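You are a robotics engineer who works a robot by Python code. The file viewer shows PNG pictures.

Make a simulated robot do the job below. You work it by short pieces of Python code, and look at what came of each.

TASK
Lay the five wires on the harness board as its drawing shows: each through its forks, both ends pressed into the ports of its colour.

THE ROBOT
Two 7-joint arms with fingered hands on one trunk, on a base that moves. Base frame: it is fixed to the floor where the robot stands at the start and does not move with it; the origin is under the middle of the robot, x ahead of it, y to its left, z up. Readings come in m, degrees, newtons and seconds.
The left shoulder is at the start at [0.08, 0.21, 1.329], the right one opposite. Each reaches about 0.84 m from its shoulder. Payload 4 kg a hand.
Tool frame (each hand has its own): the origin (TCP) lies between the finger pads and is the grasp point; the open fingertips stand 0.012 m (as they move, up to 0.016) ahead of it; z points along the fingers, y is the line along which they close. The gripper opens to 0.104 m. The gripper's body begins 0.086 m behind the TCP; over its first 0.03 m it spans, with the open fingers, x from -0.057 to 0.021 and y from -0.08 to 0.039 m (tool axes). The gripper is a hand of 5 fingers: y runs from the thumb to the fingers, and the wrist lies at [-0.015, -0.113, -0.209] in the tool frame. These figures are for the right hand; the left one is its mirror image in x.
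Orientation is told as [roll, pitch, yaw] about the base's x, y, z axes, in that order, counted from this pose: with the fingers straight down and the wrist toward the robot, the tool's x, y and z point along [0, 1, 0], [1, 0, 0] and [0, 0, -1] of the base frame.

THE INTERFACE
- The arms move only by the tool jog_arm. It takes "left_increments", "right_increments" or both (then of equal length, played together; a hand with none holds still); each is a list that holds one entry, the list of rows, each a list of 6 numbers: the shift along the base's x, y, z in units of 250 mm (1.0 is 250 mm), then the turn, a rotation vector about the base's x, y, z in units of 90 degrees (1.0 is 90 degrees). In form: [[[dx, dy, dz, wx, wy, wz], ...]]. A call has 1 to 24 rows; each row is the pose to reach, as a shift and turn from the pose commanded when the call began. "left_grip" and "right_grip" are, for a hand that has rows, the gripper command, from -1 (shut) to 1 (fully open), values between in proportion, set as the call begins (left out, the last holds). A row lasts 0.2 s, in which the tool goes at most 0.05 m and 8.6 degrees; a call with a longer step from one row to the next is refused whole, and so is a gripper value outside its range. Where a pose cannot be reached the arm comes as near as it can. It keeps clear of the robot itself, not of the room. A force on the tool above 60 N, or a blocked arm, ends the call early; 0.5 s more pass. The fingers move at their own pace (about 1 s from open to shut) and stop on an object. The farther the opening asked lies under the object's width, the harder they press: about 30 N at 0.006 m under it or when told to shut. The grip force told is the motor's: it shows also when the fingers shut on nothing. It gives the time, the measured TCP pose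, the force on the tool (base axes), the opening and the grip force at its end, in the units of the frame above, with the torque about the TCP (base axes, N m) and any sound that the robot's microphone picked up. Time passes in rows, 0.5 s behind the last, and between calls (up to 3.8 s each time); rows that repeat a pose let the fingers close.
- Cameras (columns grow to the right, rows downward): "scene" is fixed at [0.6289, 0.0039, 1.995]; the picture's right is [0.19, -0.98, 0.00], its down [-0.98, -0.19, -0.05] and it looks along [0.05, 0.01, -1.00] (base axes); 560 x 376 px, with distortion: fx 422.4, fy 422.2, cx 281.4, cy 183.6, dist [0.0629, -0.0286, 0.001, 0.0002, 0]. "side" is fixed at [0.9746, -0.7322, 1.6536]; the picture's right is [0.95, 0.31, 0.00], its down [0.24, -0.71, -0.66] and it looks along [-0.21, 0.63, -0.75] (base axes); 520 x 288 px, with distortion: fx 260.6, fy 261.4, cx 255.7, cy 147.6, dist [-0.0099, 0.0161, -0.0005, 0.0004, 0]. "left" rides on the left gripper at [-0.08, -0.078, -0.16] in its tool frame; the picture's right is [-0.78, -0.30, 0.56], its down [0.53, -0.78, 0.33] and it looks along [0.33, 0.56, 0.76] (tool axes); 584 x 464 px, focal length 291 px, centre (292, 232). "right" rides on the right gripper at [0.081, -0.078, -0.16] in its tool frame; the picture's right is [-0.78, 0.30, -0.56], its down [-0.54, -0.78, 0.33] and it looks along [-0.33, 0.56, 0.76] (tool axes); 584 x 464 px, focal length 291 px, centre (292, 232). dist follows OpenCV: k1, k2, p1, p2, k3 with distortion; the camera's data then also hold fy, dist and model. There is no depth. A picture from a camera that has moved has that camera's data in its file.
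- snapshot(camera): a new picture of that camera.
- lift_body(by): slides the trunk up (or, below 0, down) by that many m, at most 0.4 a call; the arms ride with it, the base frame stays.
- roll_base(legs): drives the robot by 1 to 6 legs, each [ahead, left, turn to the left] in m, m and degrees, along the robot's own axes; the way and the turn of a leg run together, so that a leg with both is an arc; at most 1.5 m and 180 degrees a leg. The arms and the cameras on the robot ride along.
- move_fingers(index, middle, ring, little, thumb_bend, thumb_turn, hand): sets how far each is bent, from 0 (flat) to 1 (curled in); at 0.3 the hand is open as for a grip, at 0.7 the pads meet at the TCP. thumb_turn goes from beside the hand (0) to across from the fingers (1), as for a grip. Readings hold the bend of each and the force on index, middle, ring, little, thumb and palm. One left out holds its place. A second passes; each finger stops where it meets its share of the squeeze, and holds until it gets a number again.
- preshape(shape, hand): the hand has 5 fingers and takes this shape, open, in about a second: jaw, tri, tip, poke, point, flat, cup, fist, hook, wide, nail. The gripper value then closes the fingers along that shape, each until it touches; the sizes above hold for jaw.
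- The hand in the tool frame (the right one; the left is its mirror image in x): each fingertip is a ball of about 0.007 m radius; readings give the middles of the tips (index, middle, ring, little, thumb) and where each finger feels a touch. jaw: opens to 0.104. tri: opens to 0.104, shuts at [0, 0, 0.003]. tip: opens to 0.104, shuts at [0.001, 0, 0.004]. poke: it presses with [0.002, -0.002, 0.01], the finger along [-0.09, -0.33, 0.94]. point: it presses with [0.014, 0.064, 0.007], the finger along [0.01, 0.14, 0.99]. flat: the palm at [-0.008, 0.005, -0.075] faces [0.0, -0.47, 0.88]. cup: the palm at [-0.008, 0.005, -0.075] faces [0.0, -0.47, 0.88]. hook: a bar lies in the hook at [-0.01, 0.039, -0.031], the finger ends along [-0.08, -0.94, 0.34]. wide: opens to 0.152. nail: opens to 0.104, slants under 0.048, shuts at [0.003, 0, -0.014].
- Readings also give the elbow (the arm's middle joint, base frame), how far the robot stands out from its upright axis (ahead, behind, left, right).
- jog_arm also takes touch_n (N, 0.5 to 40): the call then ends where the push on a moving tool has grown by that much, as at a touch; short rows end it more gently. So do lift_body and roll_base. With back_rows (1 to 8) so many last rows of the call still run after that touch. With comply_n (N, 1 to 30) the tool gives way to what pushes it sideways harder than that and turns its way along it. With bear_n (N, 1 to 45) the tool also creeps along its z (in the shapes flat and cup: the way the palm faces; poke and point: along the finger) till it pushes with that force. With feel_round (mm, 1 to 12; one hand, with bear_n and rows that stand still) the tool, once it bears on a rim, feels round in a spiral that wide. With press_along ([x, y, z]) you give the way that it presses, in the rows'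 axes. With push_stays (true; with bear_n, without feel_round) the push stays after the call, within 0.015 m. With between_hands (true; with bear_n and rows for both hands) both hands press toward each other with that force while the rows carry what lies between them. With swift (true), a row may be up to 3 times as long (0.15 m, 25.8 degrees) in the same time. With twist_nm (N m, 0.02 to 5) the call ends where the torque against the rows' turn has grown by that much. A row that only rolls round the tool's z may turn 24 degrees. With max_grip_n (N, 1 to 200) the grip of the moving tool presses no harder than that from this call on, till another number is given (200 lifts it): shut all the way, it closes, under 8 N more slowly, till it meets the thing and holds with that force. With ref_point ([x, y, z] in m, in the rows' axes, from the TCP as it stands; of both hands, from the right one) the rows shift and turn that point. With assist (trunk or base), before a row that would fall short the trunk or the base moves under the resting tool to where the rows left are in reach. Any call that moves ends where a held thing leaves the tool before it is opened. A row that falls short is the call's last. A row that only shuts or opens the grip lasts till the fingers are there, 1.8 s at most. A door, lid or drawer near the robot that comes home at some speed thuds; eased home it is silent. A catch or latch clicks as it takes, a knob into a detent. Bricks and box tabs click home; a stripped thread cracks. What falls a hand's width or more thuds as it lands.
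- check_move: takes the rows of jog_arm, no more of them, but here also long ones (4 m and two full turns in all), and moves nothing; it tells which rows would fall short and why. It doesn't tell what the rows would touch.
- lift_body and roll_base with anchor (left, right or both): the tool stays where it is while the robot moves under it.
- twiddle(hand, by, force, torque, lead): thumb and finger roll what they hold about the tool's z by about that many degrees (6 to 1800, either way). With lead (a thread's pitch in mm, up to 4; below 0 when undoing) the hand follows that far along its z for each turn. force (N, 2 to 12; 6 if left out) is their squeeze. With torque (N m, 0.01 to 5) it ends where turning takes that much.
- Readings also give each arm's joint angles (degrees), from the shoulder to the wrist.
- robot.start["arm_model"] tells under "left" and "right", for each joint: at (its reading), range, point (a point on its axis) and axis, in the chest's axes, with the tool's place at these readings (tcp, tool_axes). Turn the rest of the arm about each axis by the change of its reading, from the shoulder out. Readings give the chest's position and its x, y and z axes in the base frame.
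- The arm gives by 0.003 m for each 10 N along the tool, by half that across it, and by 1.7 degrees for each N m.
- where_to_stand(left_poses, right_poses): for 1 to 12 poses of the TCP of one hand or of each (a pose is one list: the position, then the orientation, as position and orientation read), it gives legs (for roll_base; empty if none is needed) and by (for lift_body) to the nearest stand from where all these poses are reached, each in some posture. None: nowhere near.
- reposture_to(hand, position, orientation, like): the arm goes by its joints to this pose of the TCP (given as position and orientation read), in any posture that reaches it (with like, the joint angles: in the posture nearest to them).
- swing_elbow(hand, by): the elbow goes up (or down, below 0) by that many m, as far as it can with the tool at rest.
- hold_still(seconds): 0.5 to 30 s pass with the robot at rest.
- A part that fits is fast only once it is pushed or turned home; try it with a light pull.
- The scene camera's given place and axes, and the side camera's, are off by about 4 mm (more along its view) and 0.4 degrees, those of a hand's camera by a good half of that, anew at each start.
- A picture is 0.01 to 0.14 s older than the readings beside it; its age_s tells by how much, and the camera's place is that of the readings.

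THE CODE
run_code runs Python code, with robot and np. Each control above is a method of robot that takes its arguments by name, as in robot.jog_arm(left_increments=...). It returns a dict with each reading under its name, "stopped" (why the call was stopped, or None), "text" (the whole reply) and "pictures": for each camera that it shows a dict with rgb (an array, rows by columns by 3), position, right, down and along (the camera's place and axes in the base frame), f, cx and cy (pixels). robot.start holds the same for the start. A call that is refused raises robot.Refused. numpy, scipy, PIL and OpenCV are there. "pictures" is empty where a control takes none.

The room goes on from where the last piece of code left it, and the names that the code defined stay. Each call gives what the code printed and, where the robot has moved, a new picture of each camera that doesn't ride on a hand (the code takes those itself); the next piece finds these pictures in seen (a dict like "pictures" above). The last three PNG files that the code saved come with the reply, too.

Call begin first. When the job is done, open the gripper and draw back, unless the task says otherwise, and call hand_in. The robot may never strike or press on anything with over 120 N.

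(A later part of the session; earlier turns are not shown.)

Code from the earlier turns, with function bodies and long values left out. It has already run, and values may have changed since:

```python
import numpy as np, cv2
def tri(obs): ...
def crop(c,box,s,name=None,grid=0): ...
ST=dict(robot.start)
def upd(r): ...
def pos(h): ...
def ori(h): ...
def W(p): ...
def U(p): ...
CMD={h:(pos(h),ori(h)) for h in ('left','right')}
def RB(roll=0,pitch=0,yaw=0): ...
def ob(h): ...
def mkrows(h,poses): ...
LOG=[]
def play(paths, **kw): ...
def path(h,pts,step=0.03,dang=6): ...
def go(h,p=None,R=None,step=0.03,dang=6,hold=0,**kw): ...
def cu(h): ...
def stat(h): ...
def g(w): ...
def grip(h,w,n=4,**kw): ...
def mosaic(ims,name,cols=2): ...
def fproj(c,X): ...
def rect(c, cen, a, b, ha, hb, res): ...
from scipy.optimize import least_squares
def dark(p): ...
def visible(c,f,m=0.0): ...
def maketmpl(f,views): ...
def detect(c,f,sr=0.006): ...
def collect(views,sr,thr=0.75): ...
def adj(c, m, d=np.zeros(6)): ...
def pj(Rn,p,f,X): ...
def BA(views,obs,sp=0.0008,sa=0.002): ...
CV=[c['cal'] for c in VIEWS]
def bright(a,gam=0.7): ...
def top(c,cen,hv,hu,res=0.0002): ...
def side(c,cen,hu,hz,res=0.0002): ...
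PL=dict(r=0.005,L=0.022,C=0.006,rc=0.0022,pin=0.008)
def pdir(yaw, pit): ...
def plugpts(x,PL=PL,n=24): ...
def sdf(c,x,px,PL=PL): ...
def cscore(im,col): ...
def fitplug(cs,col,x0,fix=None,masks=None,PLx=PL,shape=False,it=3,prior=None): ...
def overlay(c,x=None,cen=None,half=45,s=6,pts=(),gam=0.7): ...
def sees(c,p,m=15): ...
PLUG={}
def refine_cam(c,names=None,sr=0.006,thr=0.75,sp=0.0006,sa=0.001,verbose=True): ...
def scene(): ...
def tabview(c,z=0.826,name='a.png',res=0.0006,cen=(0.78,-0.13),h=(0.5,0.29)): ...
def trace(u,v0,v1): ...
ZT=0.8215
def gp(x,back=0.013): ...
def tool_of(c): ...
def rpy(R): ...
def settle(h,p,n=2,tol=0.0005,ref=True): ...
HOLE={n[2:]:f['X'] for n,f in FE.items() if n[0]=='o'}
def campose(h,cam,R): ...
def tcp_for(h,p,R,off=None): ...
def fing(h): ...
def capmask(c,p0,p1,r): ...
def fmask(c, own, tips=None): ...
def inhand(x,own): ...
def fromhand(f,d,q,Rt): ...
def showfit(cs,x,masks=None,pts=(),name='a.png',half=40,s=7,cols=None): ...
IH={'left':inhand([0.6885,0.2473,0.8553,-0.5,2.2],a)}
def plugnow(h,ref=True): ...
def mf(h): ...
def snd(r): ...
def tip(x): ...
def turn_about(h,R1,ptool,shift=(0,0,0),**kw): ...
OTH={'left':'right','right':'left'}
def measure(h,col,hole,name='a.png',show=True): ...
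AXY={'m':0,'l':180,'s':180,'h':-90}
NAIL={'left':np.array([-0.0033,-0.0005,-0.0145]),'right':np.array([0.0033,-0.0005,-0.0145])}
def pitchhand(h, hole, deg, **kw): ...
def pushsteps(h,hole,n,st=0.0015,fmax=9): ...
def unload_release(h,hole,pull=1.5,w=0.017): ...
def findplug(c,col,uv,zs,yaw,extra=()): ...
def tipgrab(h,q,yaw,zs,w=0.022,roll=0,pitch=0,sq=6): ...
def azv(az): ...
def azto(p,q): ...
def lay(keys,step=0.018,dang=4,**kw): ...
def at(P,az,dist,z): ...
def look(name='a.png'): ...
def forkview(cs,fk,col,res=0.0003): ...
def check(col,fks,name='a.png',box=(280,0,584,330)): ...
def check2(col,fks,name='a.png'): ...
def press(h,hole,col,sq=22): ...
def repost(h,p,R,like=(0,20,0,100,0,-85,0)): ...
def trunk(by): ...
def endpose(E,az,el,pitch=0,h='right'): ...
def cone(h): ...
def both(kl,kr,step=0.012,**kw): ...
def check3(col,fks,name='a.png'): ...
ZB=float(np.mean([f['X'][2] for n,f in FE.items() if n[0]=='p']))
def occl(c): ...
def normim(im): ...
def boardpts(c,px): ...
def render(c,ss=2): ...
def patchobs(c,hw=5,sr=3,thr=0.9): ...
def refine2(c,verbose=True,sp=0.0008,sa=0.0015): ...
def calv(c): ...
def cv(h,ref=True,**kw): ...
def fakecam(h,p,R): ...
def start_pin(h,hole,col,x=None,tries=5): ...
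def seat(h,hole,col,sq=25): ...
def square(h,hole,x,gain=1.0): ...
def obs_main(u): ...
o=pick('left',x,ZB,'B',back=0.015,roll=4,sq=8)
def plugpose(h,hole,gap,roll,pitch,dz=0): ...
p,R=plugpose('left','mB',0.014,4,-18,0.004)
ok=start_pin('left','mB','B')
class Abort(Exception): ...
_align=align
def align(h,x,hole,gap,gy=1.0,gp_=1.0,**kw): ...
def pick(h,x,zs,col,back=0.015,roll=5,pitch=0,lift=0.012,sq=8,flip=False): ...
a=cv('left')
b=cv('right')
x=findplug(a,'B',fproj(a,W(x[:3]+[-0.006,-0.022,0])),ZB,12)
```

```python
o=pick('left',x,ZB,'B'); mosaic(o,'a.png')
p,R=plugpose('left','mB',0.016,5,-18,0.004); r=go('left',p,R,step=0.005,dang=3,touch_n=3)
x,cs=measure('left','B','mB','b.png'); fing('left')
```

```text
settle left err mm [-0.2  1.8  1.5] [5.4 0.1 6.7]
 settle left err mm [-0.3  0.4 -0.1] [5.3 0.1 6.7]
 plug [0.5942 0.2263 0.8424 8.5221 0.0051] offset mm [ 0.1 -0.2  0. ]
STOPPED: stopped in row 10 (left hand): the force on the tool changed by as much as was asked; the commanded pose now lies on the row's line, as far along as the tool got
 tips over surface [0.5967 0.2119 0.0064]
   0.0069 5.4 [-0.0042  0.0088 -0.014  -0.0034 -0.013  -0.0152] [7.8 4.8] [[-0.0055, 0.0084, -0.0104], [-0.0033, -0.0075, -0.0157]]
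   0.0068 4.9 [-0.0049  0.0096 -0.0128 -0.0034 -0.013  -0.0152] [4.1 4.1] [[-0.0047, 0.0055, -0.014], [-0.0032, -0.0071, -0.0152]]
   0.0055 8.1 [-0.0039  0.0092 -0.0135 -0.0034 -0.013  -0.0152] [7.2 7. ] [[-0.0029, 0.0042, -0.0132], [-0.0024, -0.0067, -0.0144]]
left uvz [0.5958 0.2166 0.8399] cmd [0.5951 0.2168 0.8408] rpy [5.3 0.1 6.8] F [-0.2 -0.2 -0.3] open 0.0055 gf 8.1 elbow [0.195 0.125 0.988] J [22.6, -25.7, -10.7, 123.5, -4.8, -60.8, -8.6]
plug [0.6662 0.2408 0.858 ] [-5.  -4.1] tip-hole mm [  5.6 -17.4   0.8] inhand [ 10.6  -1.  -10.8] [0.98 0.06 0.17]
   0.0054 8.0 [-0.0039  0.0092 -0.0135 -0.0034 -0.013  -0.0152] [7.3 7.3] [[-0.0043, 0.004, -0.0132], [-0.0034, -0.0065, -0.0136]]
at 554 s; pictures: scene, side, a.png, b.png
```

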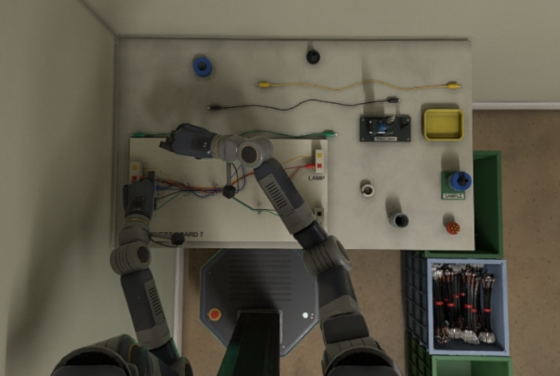

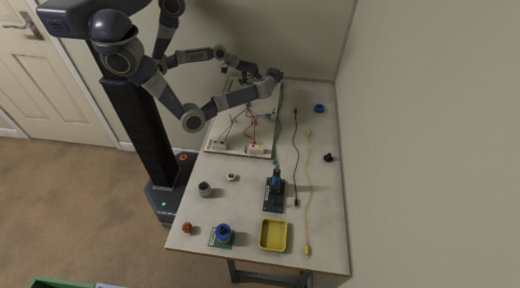

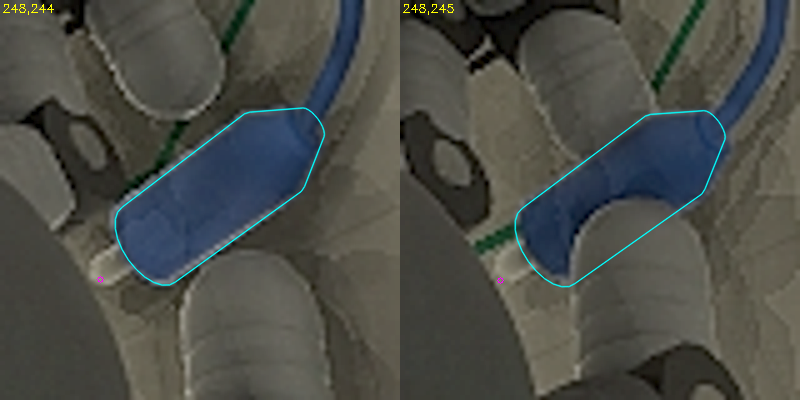

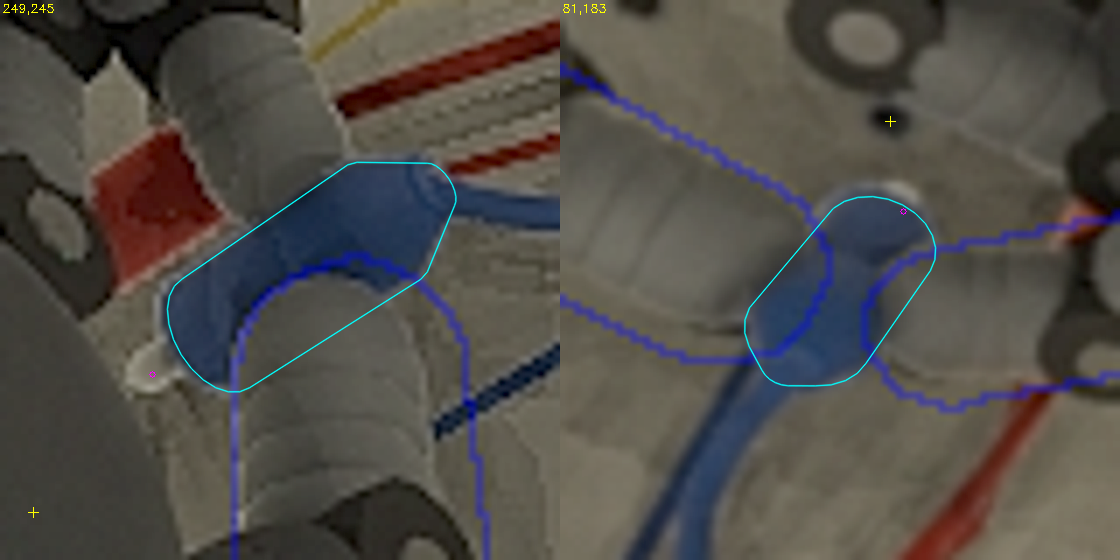

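```python
def craw(im,col):
    im=im.astype(float); R,G,Bc=im[...,0],im[...,1],im[...,2]; S=R+G+Bc+20
    if col=='R': return (R-G)/S
    if col=='Y': return ((R+G)/2-Bc)/S
    if col=='B': return (Bc-R)/S
    if col=='G': return (G-R)/S
    if col=='K': return -np.log(im.mean(2)+8)
def fitplug(cs,col,x0,fix=None,masks=None,PLx=PL,shape=False,it=4,prior=None):
    x=np.array(x0,float); Sc=[craw(c['rgb'],col) for c in cs]; S0_=[cscore(c['rgb'],col) for c in cs]; PLx=dict(PLx)
    for k in range(it):
        data=[]
        for i,(c,S) in enumerate(zip(cs,Sc)):
            uv=fproj(c,W(plugpts(x,PLx))); m=10 if k==0 else 5
            lo=np.maximum(uv.min(0)-m,0).astype(int); hi=np.minimum(uv.max(0)+m,[S.shape[1]-1,S.shape[0]-1]).astype(int)
            xx,yy=np.meshgrid(np.arange(lo[0],hi[0]+1),np.arange(lo[1],hi[1]+1)); px=np.c_[xx.ravel(),yy.ravel()]
            if len(px)==0: data.append((px,px[:,0])); continue
            d=sdf(c,x,px,PLx); vis=np.ones(len(px),bool) if masks is None or masks[i] is None else masks[i][px[:,1],px[:,0]]==0
            val=S[px[:,1],px[:,0]]
            if k==0 and col!='K': sc=S0_[i][px[:,1],px[:,0]]; ok=vis&(d<m)
            else:
                ins=vis&(d<-1.5); out=vis&(d>1.5)&(d<5)
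                if ins.sum()<5: data.append((px[:0],px[:0,0])); continue
                fg=np.percentile(val[ins],35); bg=np.percentile(val[out],50 if col!='K' else 60); fg=bg+0.85*(fg-bg)
                sc=np.clip((val-bg)/(fg-bg+1e-9),0,1); ok=vis&(abs(d)<(3 if k else 6))
                e=fproj(c,W(x[:3]-(PLx['L']+PLx['C']+0.002)*pdir(x[3],x[4]))); rr=0.0042*c['f']/np.linalg.norm(U(c['position'])-x[:3])
                ok&=np.linalg.norm(px-e,axis=1)>rr
            data.append((px[ok],sc[ok]))
        wd=[2.0 if col!='K' else 1.2,0.7,0.5,0.45][k]
        def res(y):
            P2=dict(PLx,r=y[5],L=y[6],C=y[7]) if shape else PLx
            o=[1/(1+np.exp(np.clip(sdf(c,y,px,P2)/wd,-30,30)))-s for c,(px,s) in zip(cs,data) if len(px)]
            if fix: o.append(np.array([(y[j]-v)/s for j,(v,s) in fix.items()]))
            if prior: o.append(prior(y))
            return np.concatenate(o)
        y0=np.r_[x,PLx['r'],PLx['L'],PLx['C']] if shape else x
        sc_=np.array([.001,.001,.001,3,3,.001,.001,.001])[:len(y0)]
        s=least_squares(lambda z:res(y0+z*sc_),np.zeros(len(y0)),loss='soft_l1',f_scale=0.25); y=y0+s.x*sc_
        x=y[:5]
        if shape: PLx.update(r=y[5],L=y[6],C=y[7])
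    return (x,PLx) if shape else x
for n in('RL','BL','YL','BR'):
    u,v,z=PLUG[n][:3]; c6=sorted([c for c in CV if sees(c,(u,v,0.83))],key=lambda c:np.linalg.norm(U(c['position'])-[u,v,0.83]))[:6]
    x2,P2=fitplug(c6,n[0],PLUG[n],shape=True); print(n,x2,[round(float(P2[k]),4) for k in('r','L','C')])
ms=[fmask(c,cs[0]) for c in cs]
x=fitplug(cs,'B',x,masks=ms); print(x,inhand(x,cs[0])); showfit(cs,x,ms,[HOLE['mB']],'a.png')
```

```text
RL [ 0.8464  0.234   0.8267  0.9489 -0.3252] [0.0058, 0.022, 0.0075]
BL [ 0.9639  0.2681  0.8268 -8.4255 -1.4122] [0.0058, 0.0223, 0.0079]
YL [ 0.9518 -0.0472  0.8273 -3.1611 -2.0508] [0.0062, 0.0213, 0.0078]
BR [  0.9168  -0.1069   0.8276 174.9399  -2.5836] [0.0059, 0.0217, 0.0067]
[ 0.6655  0.2409  0.8591 -2.028  -1.4339] (array([ 0.0107, -0.0014, -0.012 ]), array([0.9937, 0.0251, 0.1094]))
at 554 s; pictures: a.png
```

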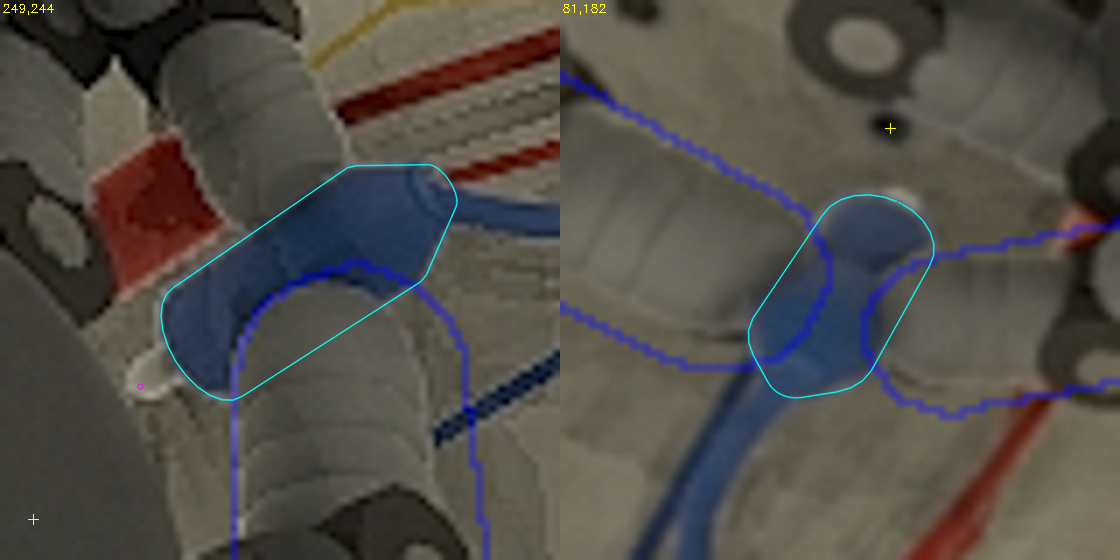

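```python
PL['C']=0.007
IH['left']=inhand(x,cs[0])
def seat(h,hole,col,sq=24):
    d=pdir(AXY[hole[0]],0)
    r=grip(h,0,n=3,max_grip_n=sq); fing(h); nsq=0
    for i in range(9):
        x,cs=measure(h,col,hole,show=False); dy=(x[3]-AXY[hole[0]]+180)%360-180; gap=-(x[:3]-HOLE[hole])@d; push=-U(ST[h+'_mean force'])@d
        if i>=2 and gap>0.0068: print('no progress'); break
        if push>15: print('too hard'); break
        if (abs(dy)>3 or abs(x[4])>5) and nsq<3 and abs(dy)<14 and abs(x[4])<14:
            r=square(h,hole,x,0.8); nsq+=1; print('squared',mf(h),snd(r))
            if snd(r): break
        r=pushsteps(h,hole,1,st=0.003,fmax=15)
        if snd(r) or r['stopped']: break
    fing(h); x,cs=measure(h,col,hole); return bool(snd(r))
align('left',x,'mB',0.003)
ok=start_pin('left','mB','B'); print(ok); fing('left'); stat('left')
if ok: ok=seat('left','mB','B'); print(ok)
```

```text
plug [0.6611 0.2547 0.857 ] [-0.3  1.2] tip-hole mm [-0.1 -3.4  0.6] inhand [ 10.9  -1.3 -12.2] [1.   0.03 0.09]
cmd [0.6634 0.2484 0.8459] face-hole mm [ -0.3 -10.6   0.3] F [ 0.1  0.1 -0. ] [7.9, 0.0, 0.0, 0.1, 7.3, 0.1] []
cmd [0.6634 0.2504 0.8459] face-hole mm [-0.  -7.6  1. ] F [ 0.6 -1.2 -0.2] [8.3, 0.0, 0.0, 0.0, 7.3, 0.0] []
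cmd [0.6634 0.2524 0.8459] face-hole mm [-0.3 -5.9  0.7] F [ 1.  -3.2  0.2] [9.0, 0.1, 0.0, 0.0, 7.3, 0.0] []
plug [0.6609 0.2604 0.8568] [-0.6 -0.9] tip-hole mm [-0.3  2.2  0.1] inhand [ 10.1  -1.5 -11.8] [0.99 0.02 0.13]
face gap -0.006757752776786696
True
   0.0053 8.0 [-0.0039  0.0092 -0.0135 -0.0034 -0.013  -0.0152] [9.  7.3] [[-0.0023, 0.0036, -0.0121], [-0.0045, -0.0069, -0.015]]
left uvz [0.6664 0.2533 0.8443] cmd [0.6634 0.2524 0.8459] rpy [  6.2 -17.7   0.9] F [ 0.5 -3.1 -0.1] open 0.0053 gf 8.0 elbow [0.212 0.138 0.978] J [18.0, -21.9, 2.3, 114.1, 18.1, -39.1, -28.1]
   0.0053 24.2 [-0.0039  0.0092 -0.0135 -0.004  -0.0119 -0.0159] [22.  20.2] [[-0.0032, 0.0055, -0.0119], [-0.0029, -0.0066, -0.0145]]
plug [0.6611 0.2606 0.8573] [ 0.2 -3.3] tip-hole mm [-0.2  2.4  0.2] inhand [  9.8  -1.1 -12.2] [ 0.99 -0.    0.16]
cmd [0.6634 0.2554 0.8459] face-hole mm [-0.1 -6.4  0.6] F [ 2.3 -5.1 -0.4] [24.1, 0.0, 0.0, 0.0, 20.9, 0.0] []
plug [0.6612 0.2608 0.8573] [ 0.4 -3.6] tip-hole mm [-0.1  2.7  0.2] inhand [  9.9  -1.1 -12.2] [ 0.99 -0.01  0.17]
cmd [0.6634 0.2584 0.8459] face-hole mm [-0.2 -4.4  0.9] F [ 2.9 -8.2 -1. ] [25.1, 0.0, 0.1, 0.0, 21.1, 0.0] []
plug [0.6612 0.2623 0.8574] [ 0.5 -4.2] tip-hole mm [-0.2  4.1  0.2] inhand [  9.4  -1.1 -12.2] [ 0.98 -0.02  0.18]
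cmd [0.6634 0.2614 0.8459] face-hole mm [ 0.5 -3.6  0.6] F [  1.5 -10.6   0.4] [25.2, 0.0, 0.1, 0.1, 21.6, 0.0] []
plug [0.6614 0.2629 0.8574] [ 1.9 -3.8] tip-hole mm [-0.2  4.7  0.2] inhand [  8.8  -1.5 -12.6] [ 0.99 -0.04  0.16]
cmd [0.6634 0.2644 0.8459] face-hole mm [ 0.3 -3.7  0.7] F [  2.3 -13.3   0.1] [26.8, 0.0, 0.0, 0.1, 21.9, 0.0] []
plug [0.6613 0.2635 0.8574] [ 2.4 -3.5] tip-hole mm [-0.3  5.3  0.3] inhand [  8.9  -1.7 -12.9] [ 0.99 -0.05  0.15]
cmd [0.6634 0.2674 0.8459] face-hole mm [-0.5 -0.2  0.6] F [  3.9 -13.5  -0.4] [28.3, 0.0, 0.0, 0.0, 21.6, 0.0] ['heard: snap']
   0.0051 24.4 [-0.0034  0.0086 -0.0124 -0.0046 -0.0112 -0.0155] [28.3 21.6] [[-0.0021, 0.0039, -0.0128], [-0.0042, -0.0057, -0.0143]]
plug [0.6613 0.2672 0.8571] [ 1.1 -3.4] tip-hole mm [-0.1  9.  -0. ] inhand [  9.   -1.3 -12.6] [ 0.99 -0.02  0.16]
True
at 562 s; pictures: scene, side, b.png, a.png
```

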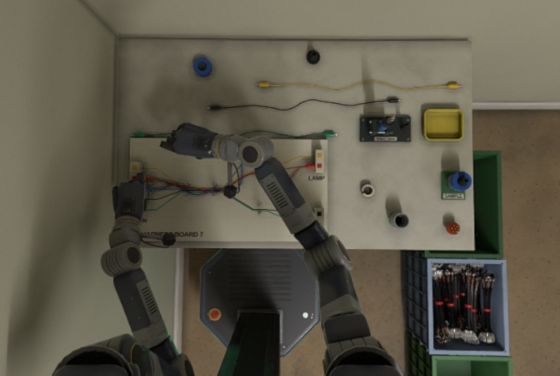

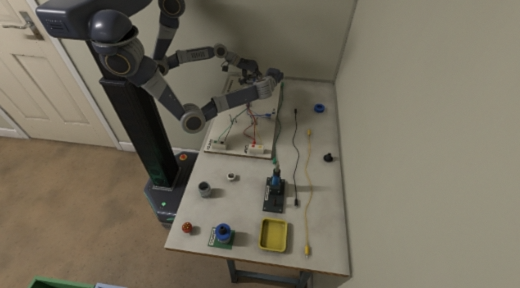

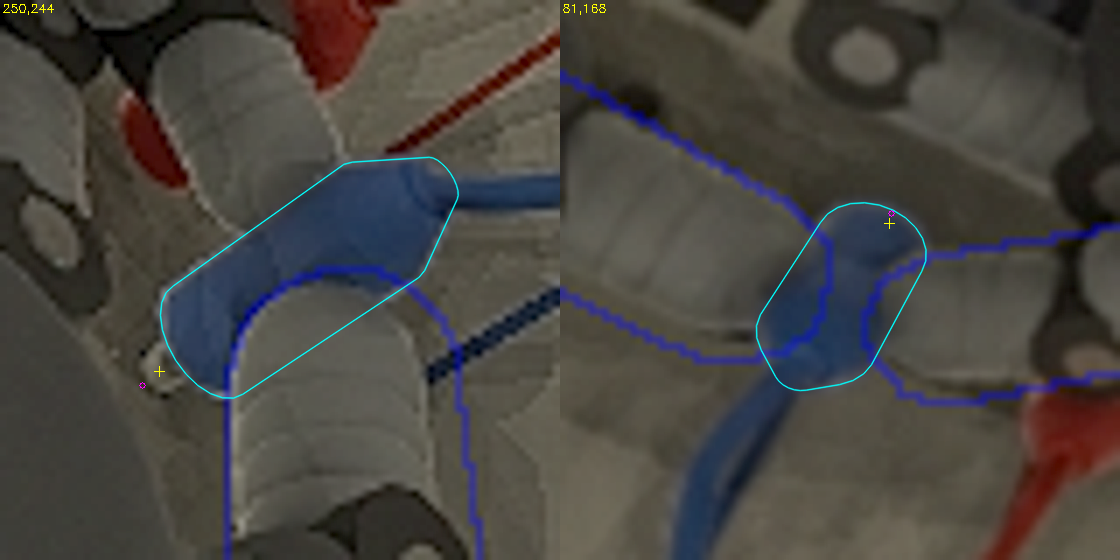

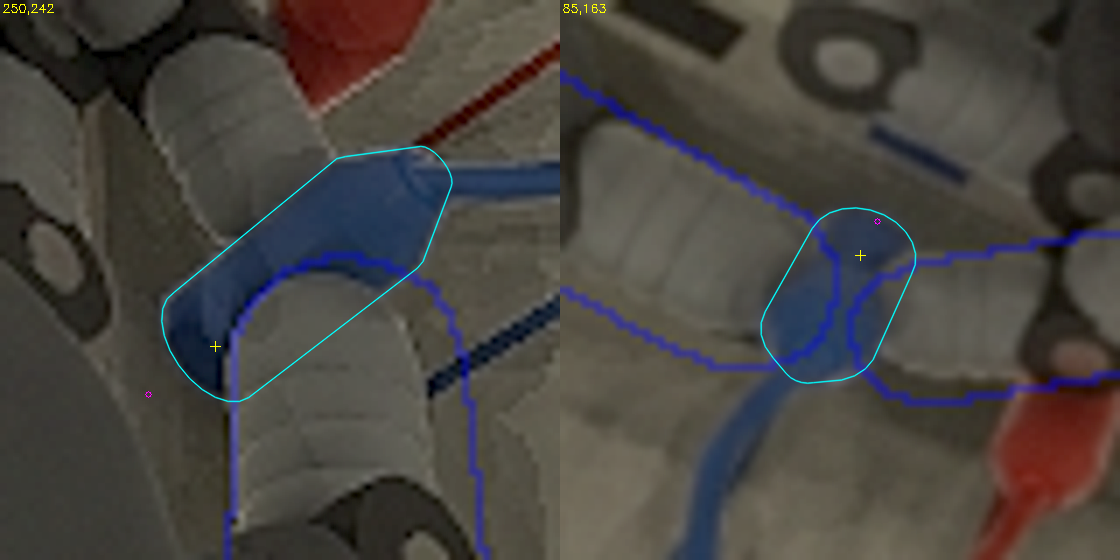

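```python
def unload_release(h,hole,pull=1.5,w=0.016):
    d=pdir(AXY[hole[0]],0)
    for i in range(8):
        F=U(ST[h+'_mean force']); push=-F@d
        if push<-pull: break
        st=np.clip((push+pull+0.5)/1.9*0.001,0.0006,0.004)
        pa=path(h,[cu(h)-st*d]); pa+=[pa[-1]]*3; r=upd(robot.jog_arm(**{h+'_increments':[[[float(v) for v in row] for row in mkrows(h,pa)]]})); CMD[h]=pa[-1]; print(' back',mf(h),snd(r))
    go(h,cu(h)+0.001*d,hold=1)
    r=grip(h,w,n=5); fing(h); print(mf(h),snd(r))
    up=-U(CMD[h][1][:,2]); r=go(h,cu(h)+0.03*up-0.004*d,step=0.004,touch_n=3)
    if r['stopped']: raise Abort('touch on lifting')
unload_release('left','mB')
go('left',cu('left')+[0,-0.02,0.06],step=0.02,hold=1)
a=cv('left');b=cv('right')
x=fitplug([a,b],'B',list(HOLE['mB'])+[0,0]); print(x,x[:3]-HOLE['mB'])
x=fitplug([a,b],'R',list(HOLE['mR'])+[0,0]); print(x,x[:3]-HOLE['mR'])
mosaic([bright(a['rgb']),bright(b['rgb'])],'b.png')
go('right',(0.72,0.0,1.0),RB(0,-10,40)); go('right',(0.64,-0.3,1.02),RB()); go('left',(0.58,0.22,1.0),RB(0,-10,0))
sc=scene(); tabview(sc,name='a.png');
```

```text
back [ 3.4 -8.5 -1.7] []
 back [ 2.6 -2.9 -1.2] []
 back [ 0.5  0.9 -1.4] []
 back [ 0.4  2.4 -1.2] []
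   0.0158 0.2 [-0.0032  0.0148 -0.0136 -0.002  -0.0164 -0.0144] [0. 0.] [[-0.0015, 0.0041, -0.0117], [-0.0021, -0.0072, -0.0148]]
[-0.3  0.   0. ] []
refine2 left 107 2 med px 0.04 shift mm [ 0.7 -0.1  0.6] deg [-0.06 -0.09 -0.05]
refine2 right 59 3 med px 0.04 shift mm [-1.3  0.5  1.8] deg [ 0.08  0.02 -0.  ]
[ 0.6613  0.2672  0.8565 -0.7403 -0.123 ] [ 0.      0.0001 -0.0001]
[ 0.6894  0.2662  0.856  -1.078   2.1621] [ 0.0001 -0.001  -0.0006]
off target left [ 0.0166  0.0048 -0.0126] ["left hand out of reach, approached as far as the arm can: row 4 (row 4: the arm would meet the robot's body; short by 0.019 m and 2.0 degrees)"]
at 578 s; pictures: scene, side, b.png, a.png
```

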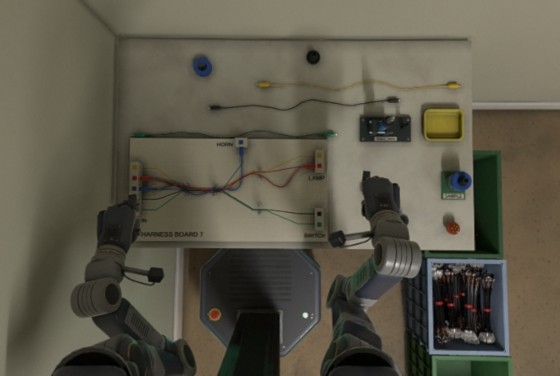

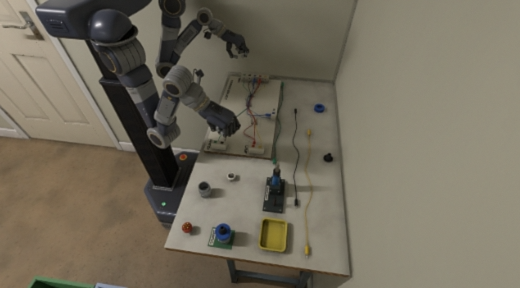

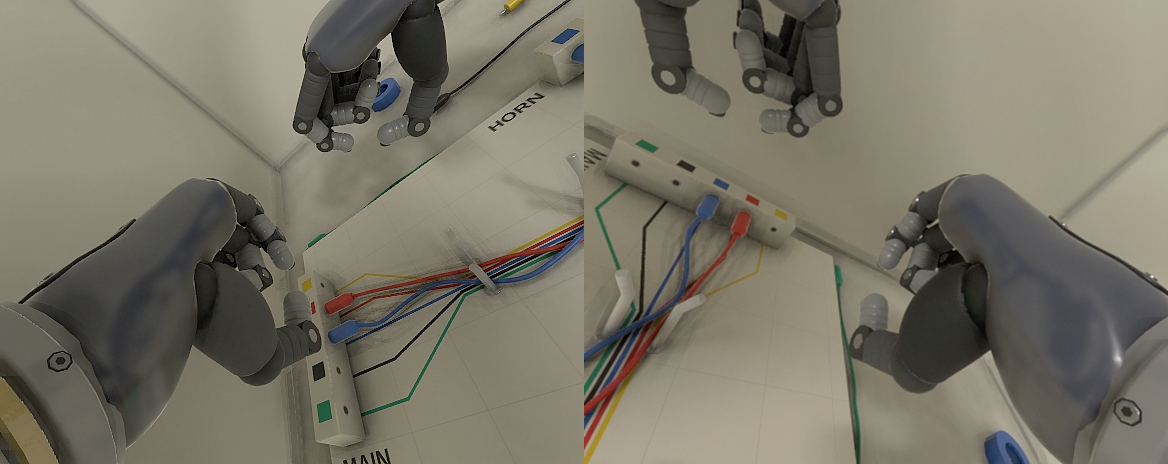

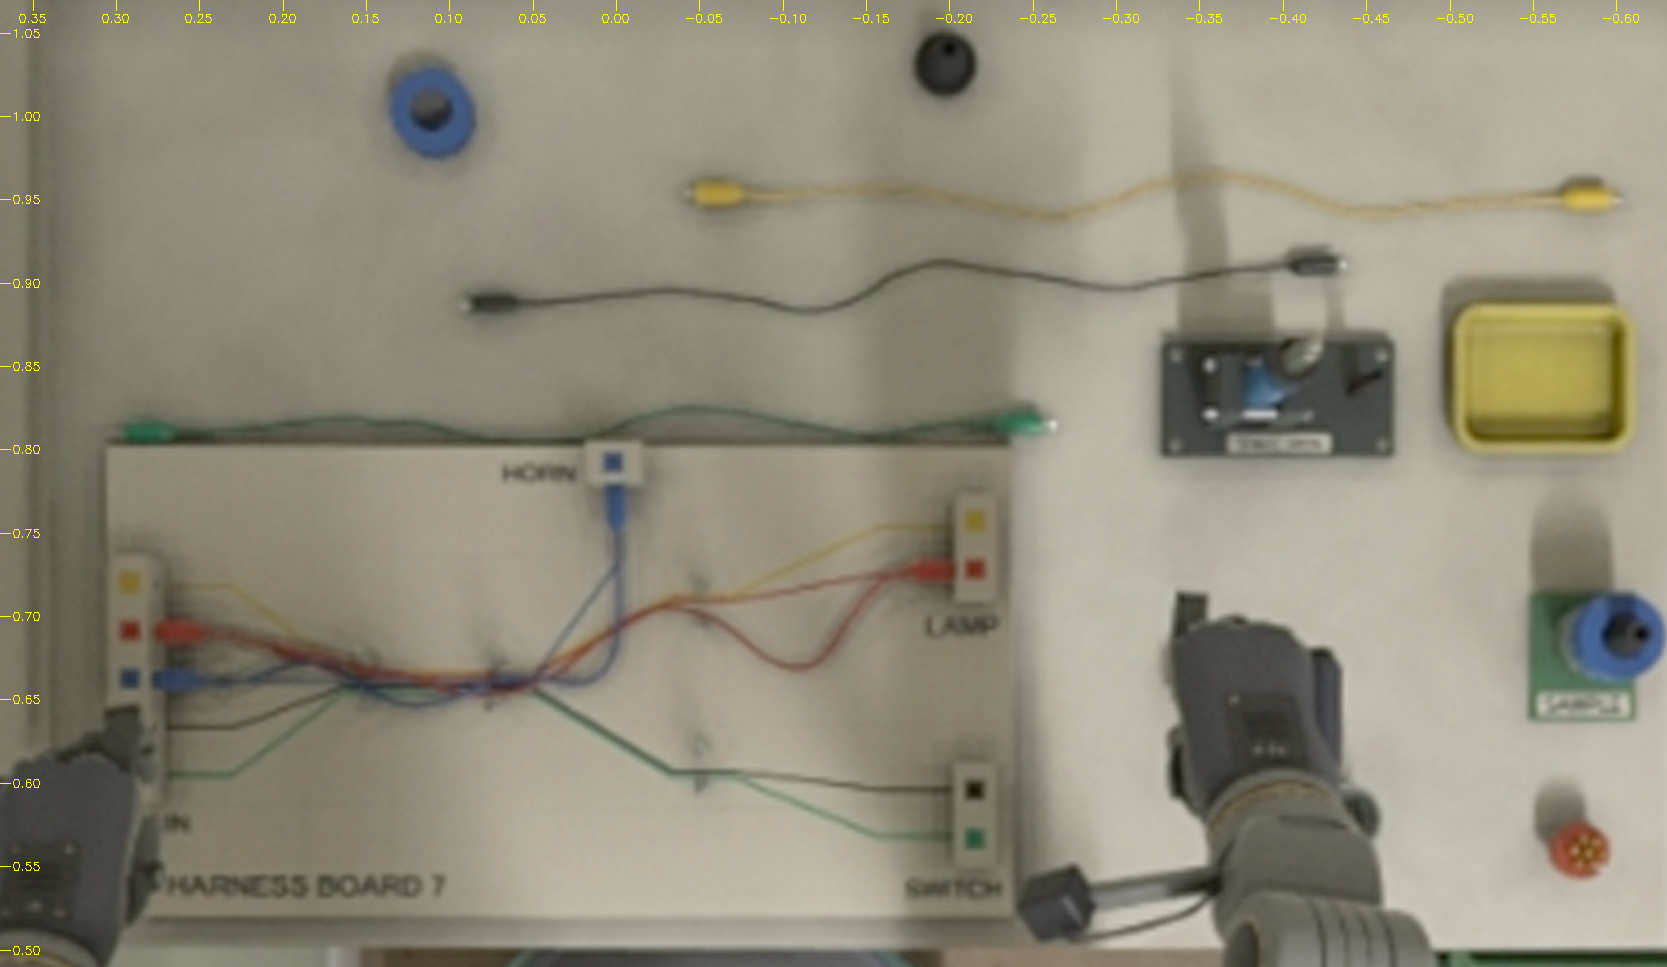

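```python
CMD['left']=(pos('left'),ori('left'))
go('left',(0.72,0.16,0.98),RB(5,0,0),left_grip=g(0.021)); r=grip('right',0.021,n=1)
trunk(0.07)
go('left',(0.872,0.065,0.90),RB(5,0,3),hold=1); stat('left')
a=cv('left'); x=findplug(a,'K',fproj(a,W([0.8876,0.086,0.827])),ZT,3)
showfit([a],x,half=60,s=6)
```

```text
[0.2573, 0.0162, 1.3204]
left uvz [0.8671 0.0645 0.9004] cmd [0.872 0.065 0.9  ] rpy [ 5.  -0.1  2.6] F [ 0.3 -0.7  0.3] open 0.0209 gf 0.0 elbow [0.478 0.171 1.057] J [-6.5, 32.5, -16.8, 65.2, -11.3, -64.6, 26.3]
refine2 left 17 1 med px 0.09 shift mm [ 0.5  0.5 -1.4] deg [-0.02 -0.02 -0.05]
K [ 0.8873  0.087   0.8272  2.5349 -0.0002]
at 584 s; pictures: scene, side, a.png
```

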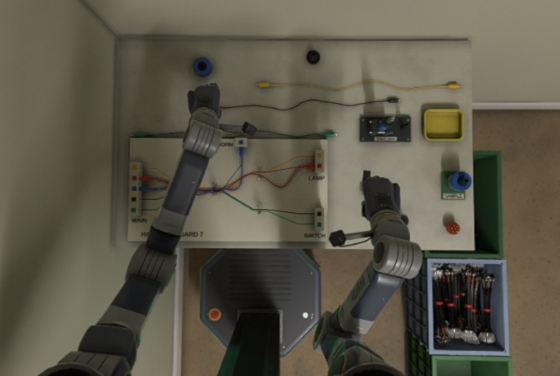

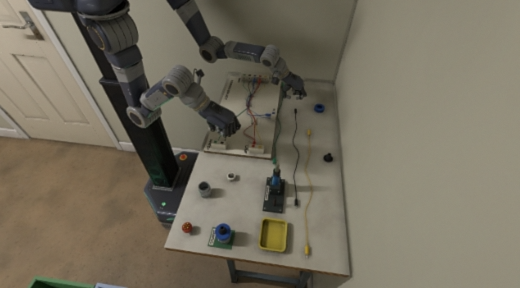

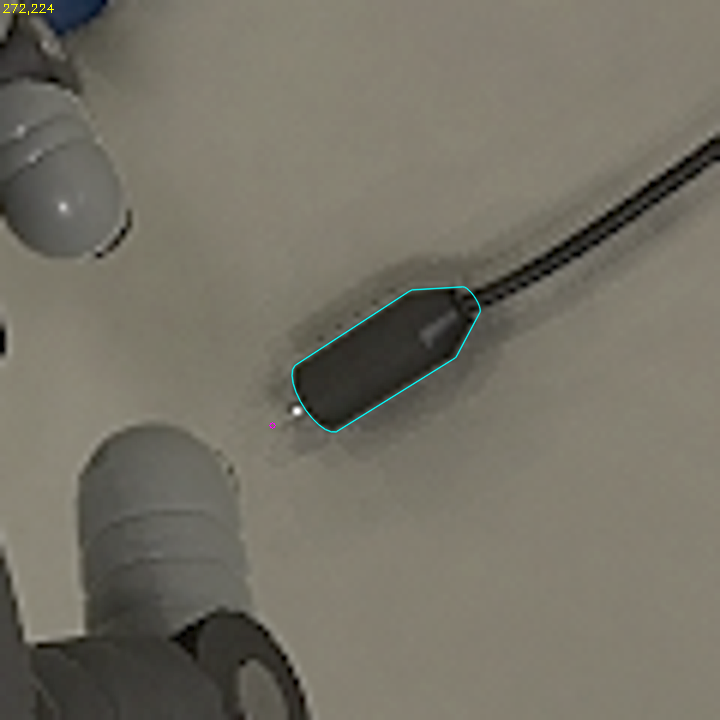

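```python
o=pick('left',x,ZT,'K'); mosaic(o,'a.png')
r=go('left',(0.885,0.232,cu('left')[2]+0.005),step=0.015,touch_n=3)
assert not r['stopped']
r=play({'left':path('left',[((0.85,0.232,0.885),RB(5,0,5)),((0.72,0.228,0.895),RB(5,-5,12)),((0.64,0.228,0.89),RB(5,-18,3))],step=0.016)}); fing('left'); stat('left')
sc=scene(); tabview(sc,name='b.png',cen=(0.78,0),h=(0.36,0.26),res=0.0007);
```

```text
settle left err mm [ 2.2  2.1 -0.7] [5.  0.1 2.2]
 settle left err mm [-1.1  0.3 -0.7] [5.  0.  2.2]
 plug [ 0.8879  0.0891  0.8272  3.7312 -0.0014] offset mm [-0.8  0.1  0. ]
 plug [0.8881 0.0884 0.8272 3.7433 0.0032] offset mm [ 0.6 -0.7  0. ]
STOPPED: stopped in row 8 (left hand): the force on the tool changed by as much as was asked; the commanded pose now lies on the row's line, as far along as the tool got
 tips over surface [0.8883 0.0729 0.0065]
   0.008 5.4 [-0.0036  0.0103 -0.0147 -0.0033 -0.0124 -0.0164] [5.8 3.8] [[-0.0054, 0.0072, -0.0111], [-0.0033, -0.0069, -0.0136]]
   0.0071 5.5 [-0.0036  0.0103 -0.0147 -0.0026 -0.0131 -0.0145] [3.  3.3] [[-0.0039, 0.0054, -0.0119], [-0.0029, -0.0073, -0.0133]]
   0.0069 7.9 [-0.004   0.0092 -0.0144 -0.0028 -0.0136 -0.016 ] [5.8 5.7] [[-0.004, 0.0044, -0.0119], [-0.0028, -0.006, -0.0129]]
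left uvz [0.8885 0.077  0.8246] cmd [0.8879 0.0784 0.8257] rpy [5.  0.  2.3] F [ 0.4  0.  -0.7] open 0.0069 gf 7.9 elbow [0.489 0.168 1.06 ] J [-6.5, 35.0, -16.3, 46.9, -12.4, -48.8, 28.8]
   0.0052 8.5 [-0.0046  0.0074 -0.0129 -0.0037 -0.0135 -0.014 ] [6.8 6.3] [[-0.0046, 0.0037, -0.0109], [-0.0042, -0.0065, -0.0118]]
left uvz [0.6405 0.2275 0.8886] cmd [0.64  0.228 0.89 ] rpy [  4.8 -17.9   3.1] F [-0.7  0.  -0.2] open 0.0052 gf 8.5 elbow [0.173 0.149 1.07 ] J [10.8, -29.1, 2.5, 112.6, 10.5, -28.8, -16.7]
at 607 s; pictures: scene, side, a.png, b.png
```

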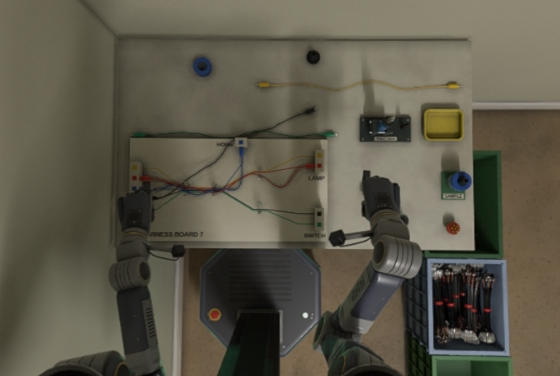

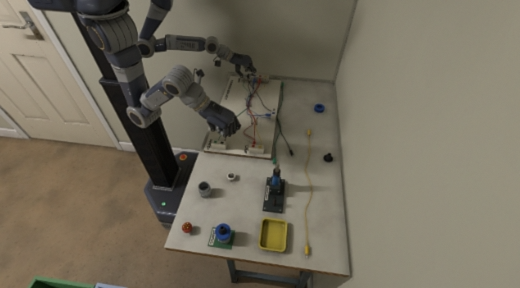

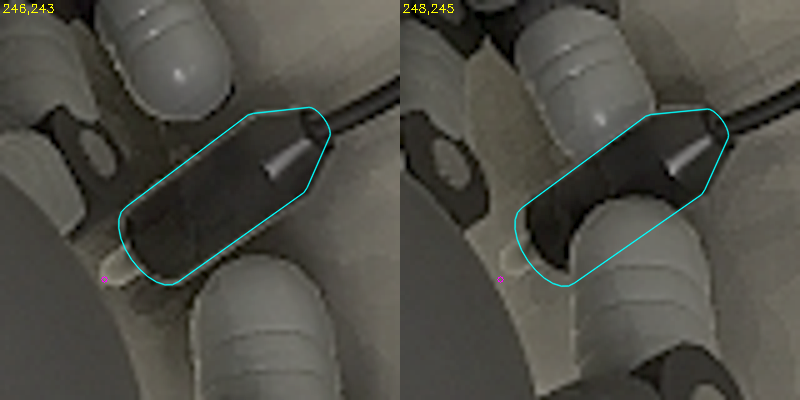

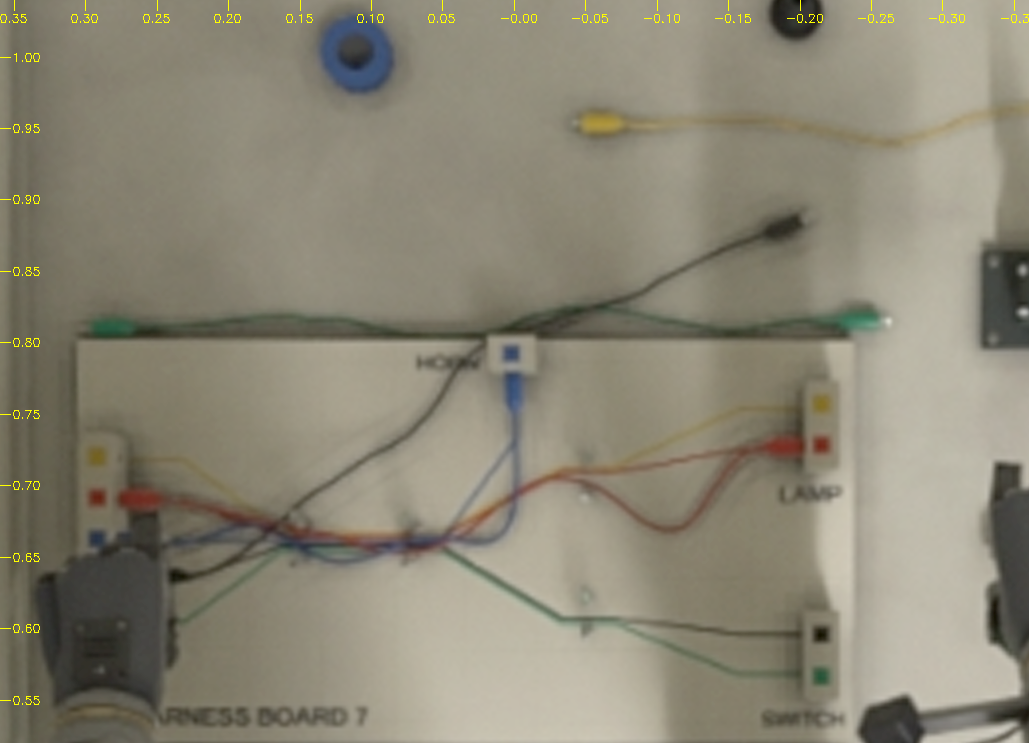

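```python
Ro=RB(0,-33,82); po=campose('right',(0.635,0.02,1.01),Ro); print(po)
play({'right':path('right',[((0.70,-0.05,0.99),RB(0,-15,40)),(po,Ro)],step=0.035,dang=7)}); stat('right')
p,R=plugpose('left','mK',0.014,5,-18,0.004); r=go('left',p,R,step=0.005,dang=3,touch_n=3); stat('left')
x,cs=measure('left','K','mK','a.png'); fing('left')
```

```text
[0.7362 0.16   0.9184]
right uvz [0.7356 0.1585 0.9209] cmd [0.7362 0.16   0.9184] rpy [  0.3 -32.6  81.6] F [-0.1 -0.3  0.1] open 0.0204 gf 0.0 elbow [ 0.477 -0.224  1.054] J [-10.3, 31.7, -30.3, 54.4, 84.5, -47.6, -80.8]
left uvz [0.6389 0.2337 0.8467] cmd [0.6392 0.2337 0.8486] rpy [  4.9 -17.7   0.3] F [-0.4 -0.1 -0.5] open 0.0054 gf 8.1 elbow [0.175 0.171 1.067] J [2.1, -28.2, 9.6, 103.8, 19.4, -21.7, -23.3]
plug [0.6355 0.2418 0.8563] [-2.2 -0.2] tip-hole mm [  2.5 -16.4  -0.3] inhand [  9.6  -1.6 -10.7] [0.99 0.04 0.1 ]
   0.0054 8.1 [-0.0048  0.0078 -0.0139 -0.003  -0.0126 -0.0151] [6.3 6.1] [[-0.0039, 0.0031, -0.0107], [-0.004, -0.007, -0.0121]]
at 614 s; pictures: scene, side, a.png
```

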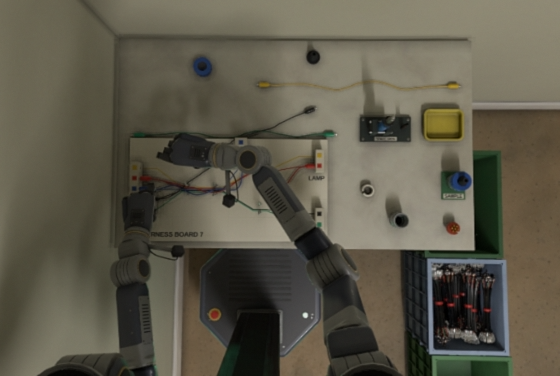

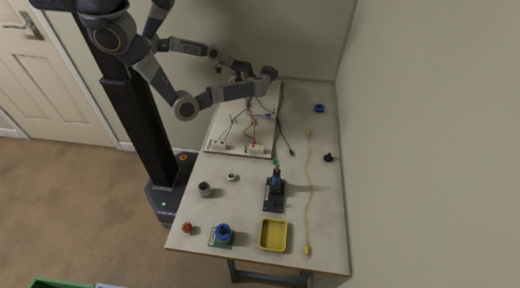

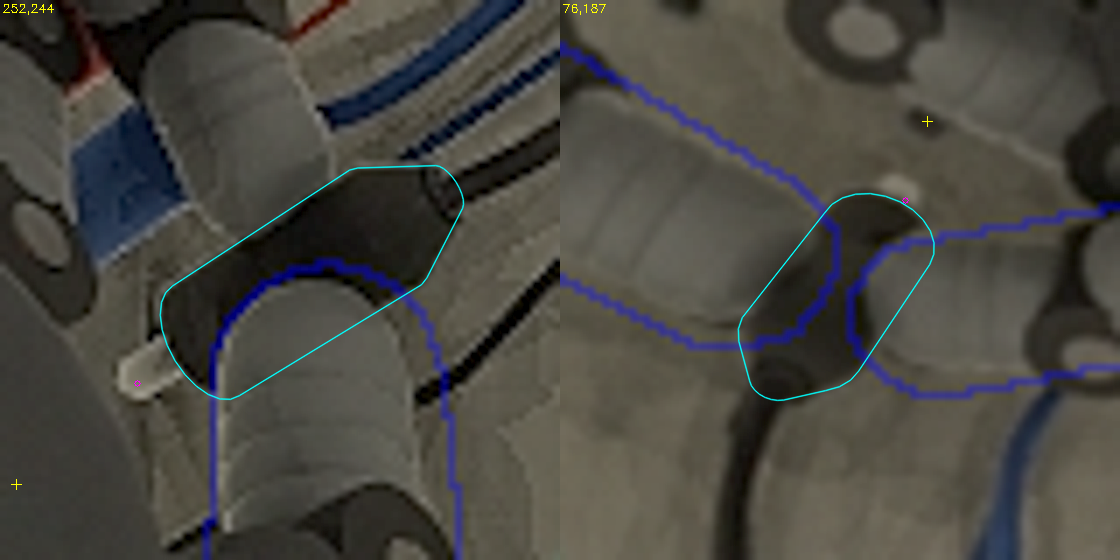

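```python
def cp(o,X,Y,s=7): return (o[0]+(X+.5)/s-.5,o[1]+(Y+.5)/s-.5)
Xp,e=tri([(cs[0],cp((252,244),141,377)),(cs[1],cp((76,187),896-560,194))]); Xc,e2=tri([(cs[0],cp((252,244),445,188)),(cs[1],cp((76,187),781-560,381))])
Xp=U(Xp);Xc=U(Xc); d=Xp-Xc; print(Xp,e,Xc,e2,np.linalg.norm(d),np.degrees(np.arctan2(-d[0],d[1])),np.degrees(np.arcsin(d[2]/np.linalg.norm(d))))
print('fit ball',x[:3]+0.007*pdir(x[3],x[4]),'fit cone',x[:3]-0.029*pdir(x[3],x[4]))
mosaic([bright(crop(cs[0],(262,255,332,315),12),0.5),bright(crop(cs[1],(85,195,155,255),12),0.5)],'a.png')
```

```text
[0.6348 0.2489 0.8578] [array([-0.1, -0. ]), array([-0.1,  0.1])] [0.6349 0.2133 0.8562] [array([-0.3, -0.1]), array([-0.2,  0.2])] 0.035587355760764924 0.1757128482775879 2.589057774765855
fit ball [0.6358 0.2488 0.8562] fit cone [0.6344 0.2128 0.8564]
at 614 s; pictures: a.png
```

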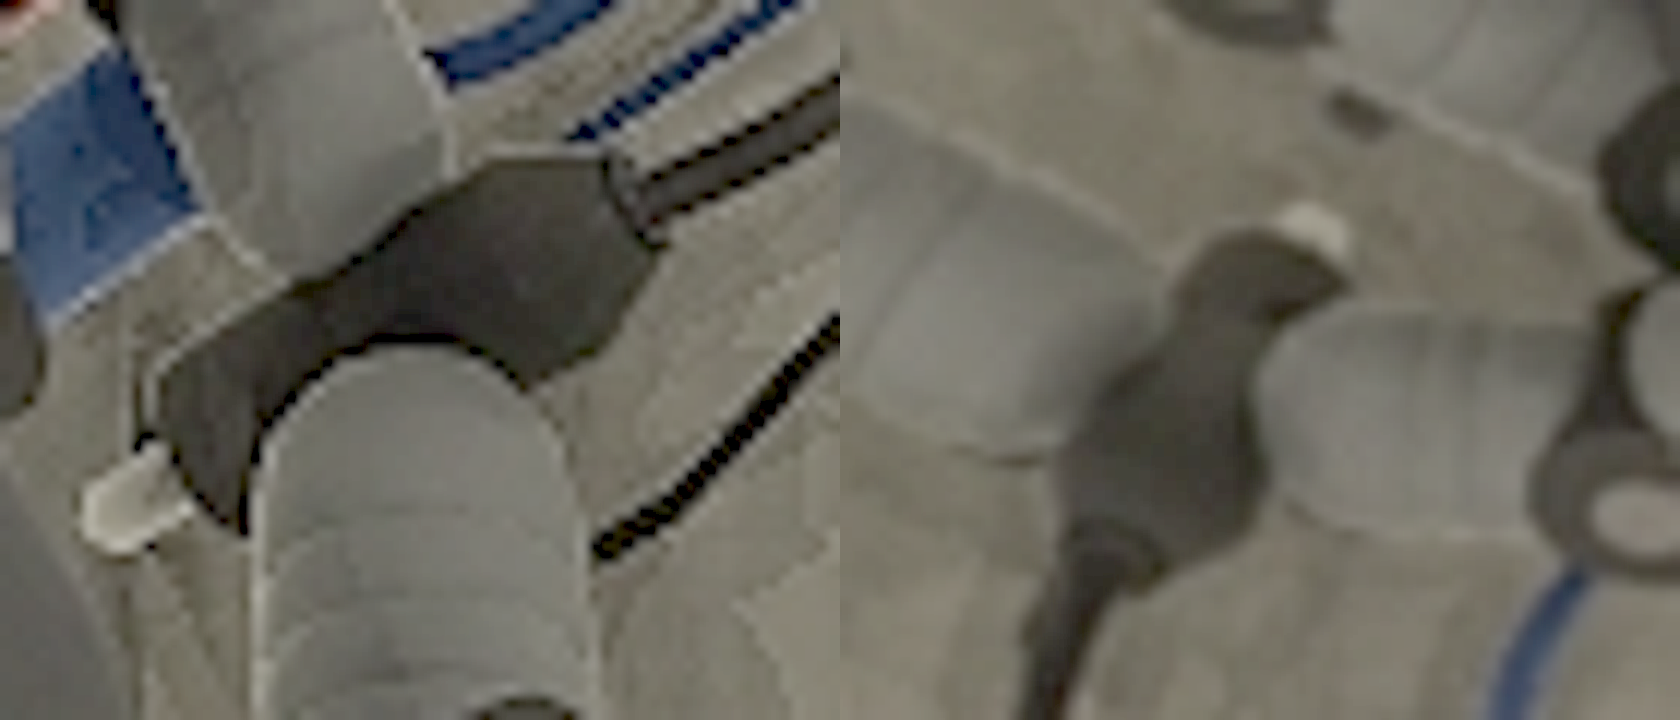

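```python
def from2(Xp,Xc):
    d=Xp-Xc; d/=np.linalg.norm(d); return np.r_[Xp-0.0068*d,np.degrees(np.arctan2(-d[0],d[1])),np.degrees(np.arcsin(d[2]))]
x=from2(Xp,Xc); IH['left']=inhand(x,cs[0])
def track(h,hole,name='a.png',s=9,half=32):
    x,a=plugnow(h); b=cv(OTH[h],verbose=False)
    print('tracked',np.round(x[:3],4),np.round(x[3:],1),'tip-hole mm',np.round((tip(x)-HOLE[hole])*1000,1))
    if name: mosaic([overlay(c,x,half=half,s=s,pts=[HOLE[hole],x[:3]+0.0068*pdir(x[3],x[4]),x[:3]-0.029*pdir(x[3],x[4])],gam=0.55) for c in(a,b)],name)
    return x,[a,b]
align('left',x,'mK',0.004,gp_=0.6)
x,cs=track('left','mK',None); align('left',x,'mK',0.003,0,0)
x,cs=track('left','mK'); fing('left')
```

```text
tracked [0.634  0.2548 0.8565] [-0.3  1.1] tip-hole mm [ 0.7 -3.4  0.1]
tracked [0.6342 0.2555 0.8568] [-0.3  1.1] tip-hole mm [ 0.9 -2.7  0.4]
   0.0054 8.0 [-0.0048  0.0078 -0.0139 -0.003  -0.0126 -0.0151] [6.4 6.1] [[-0.0038, 0.0028, -0.0108], [-0.004, -0.0069, -0.0123]]
at 615 s; pictures: scene, side, a.png
```

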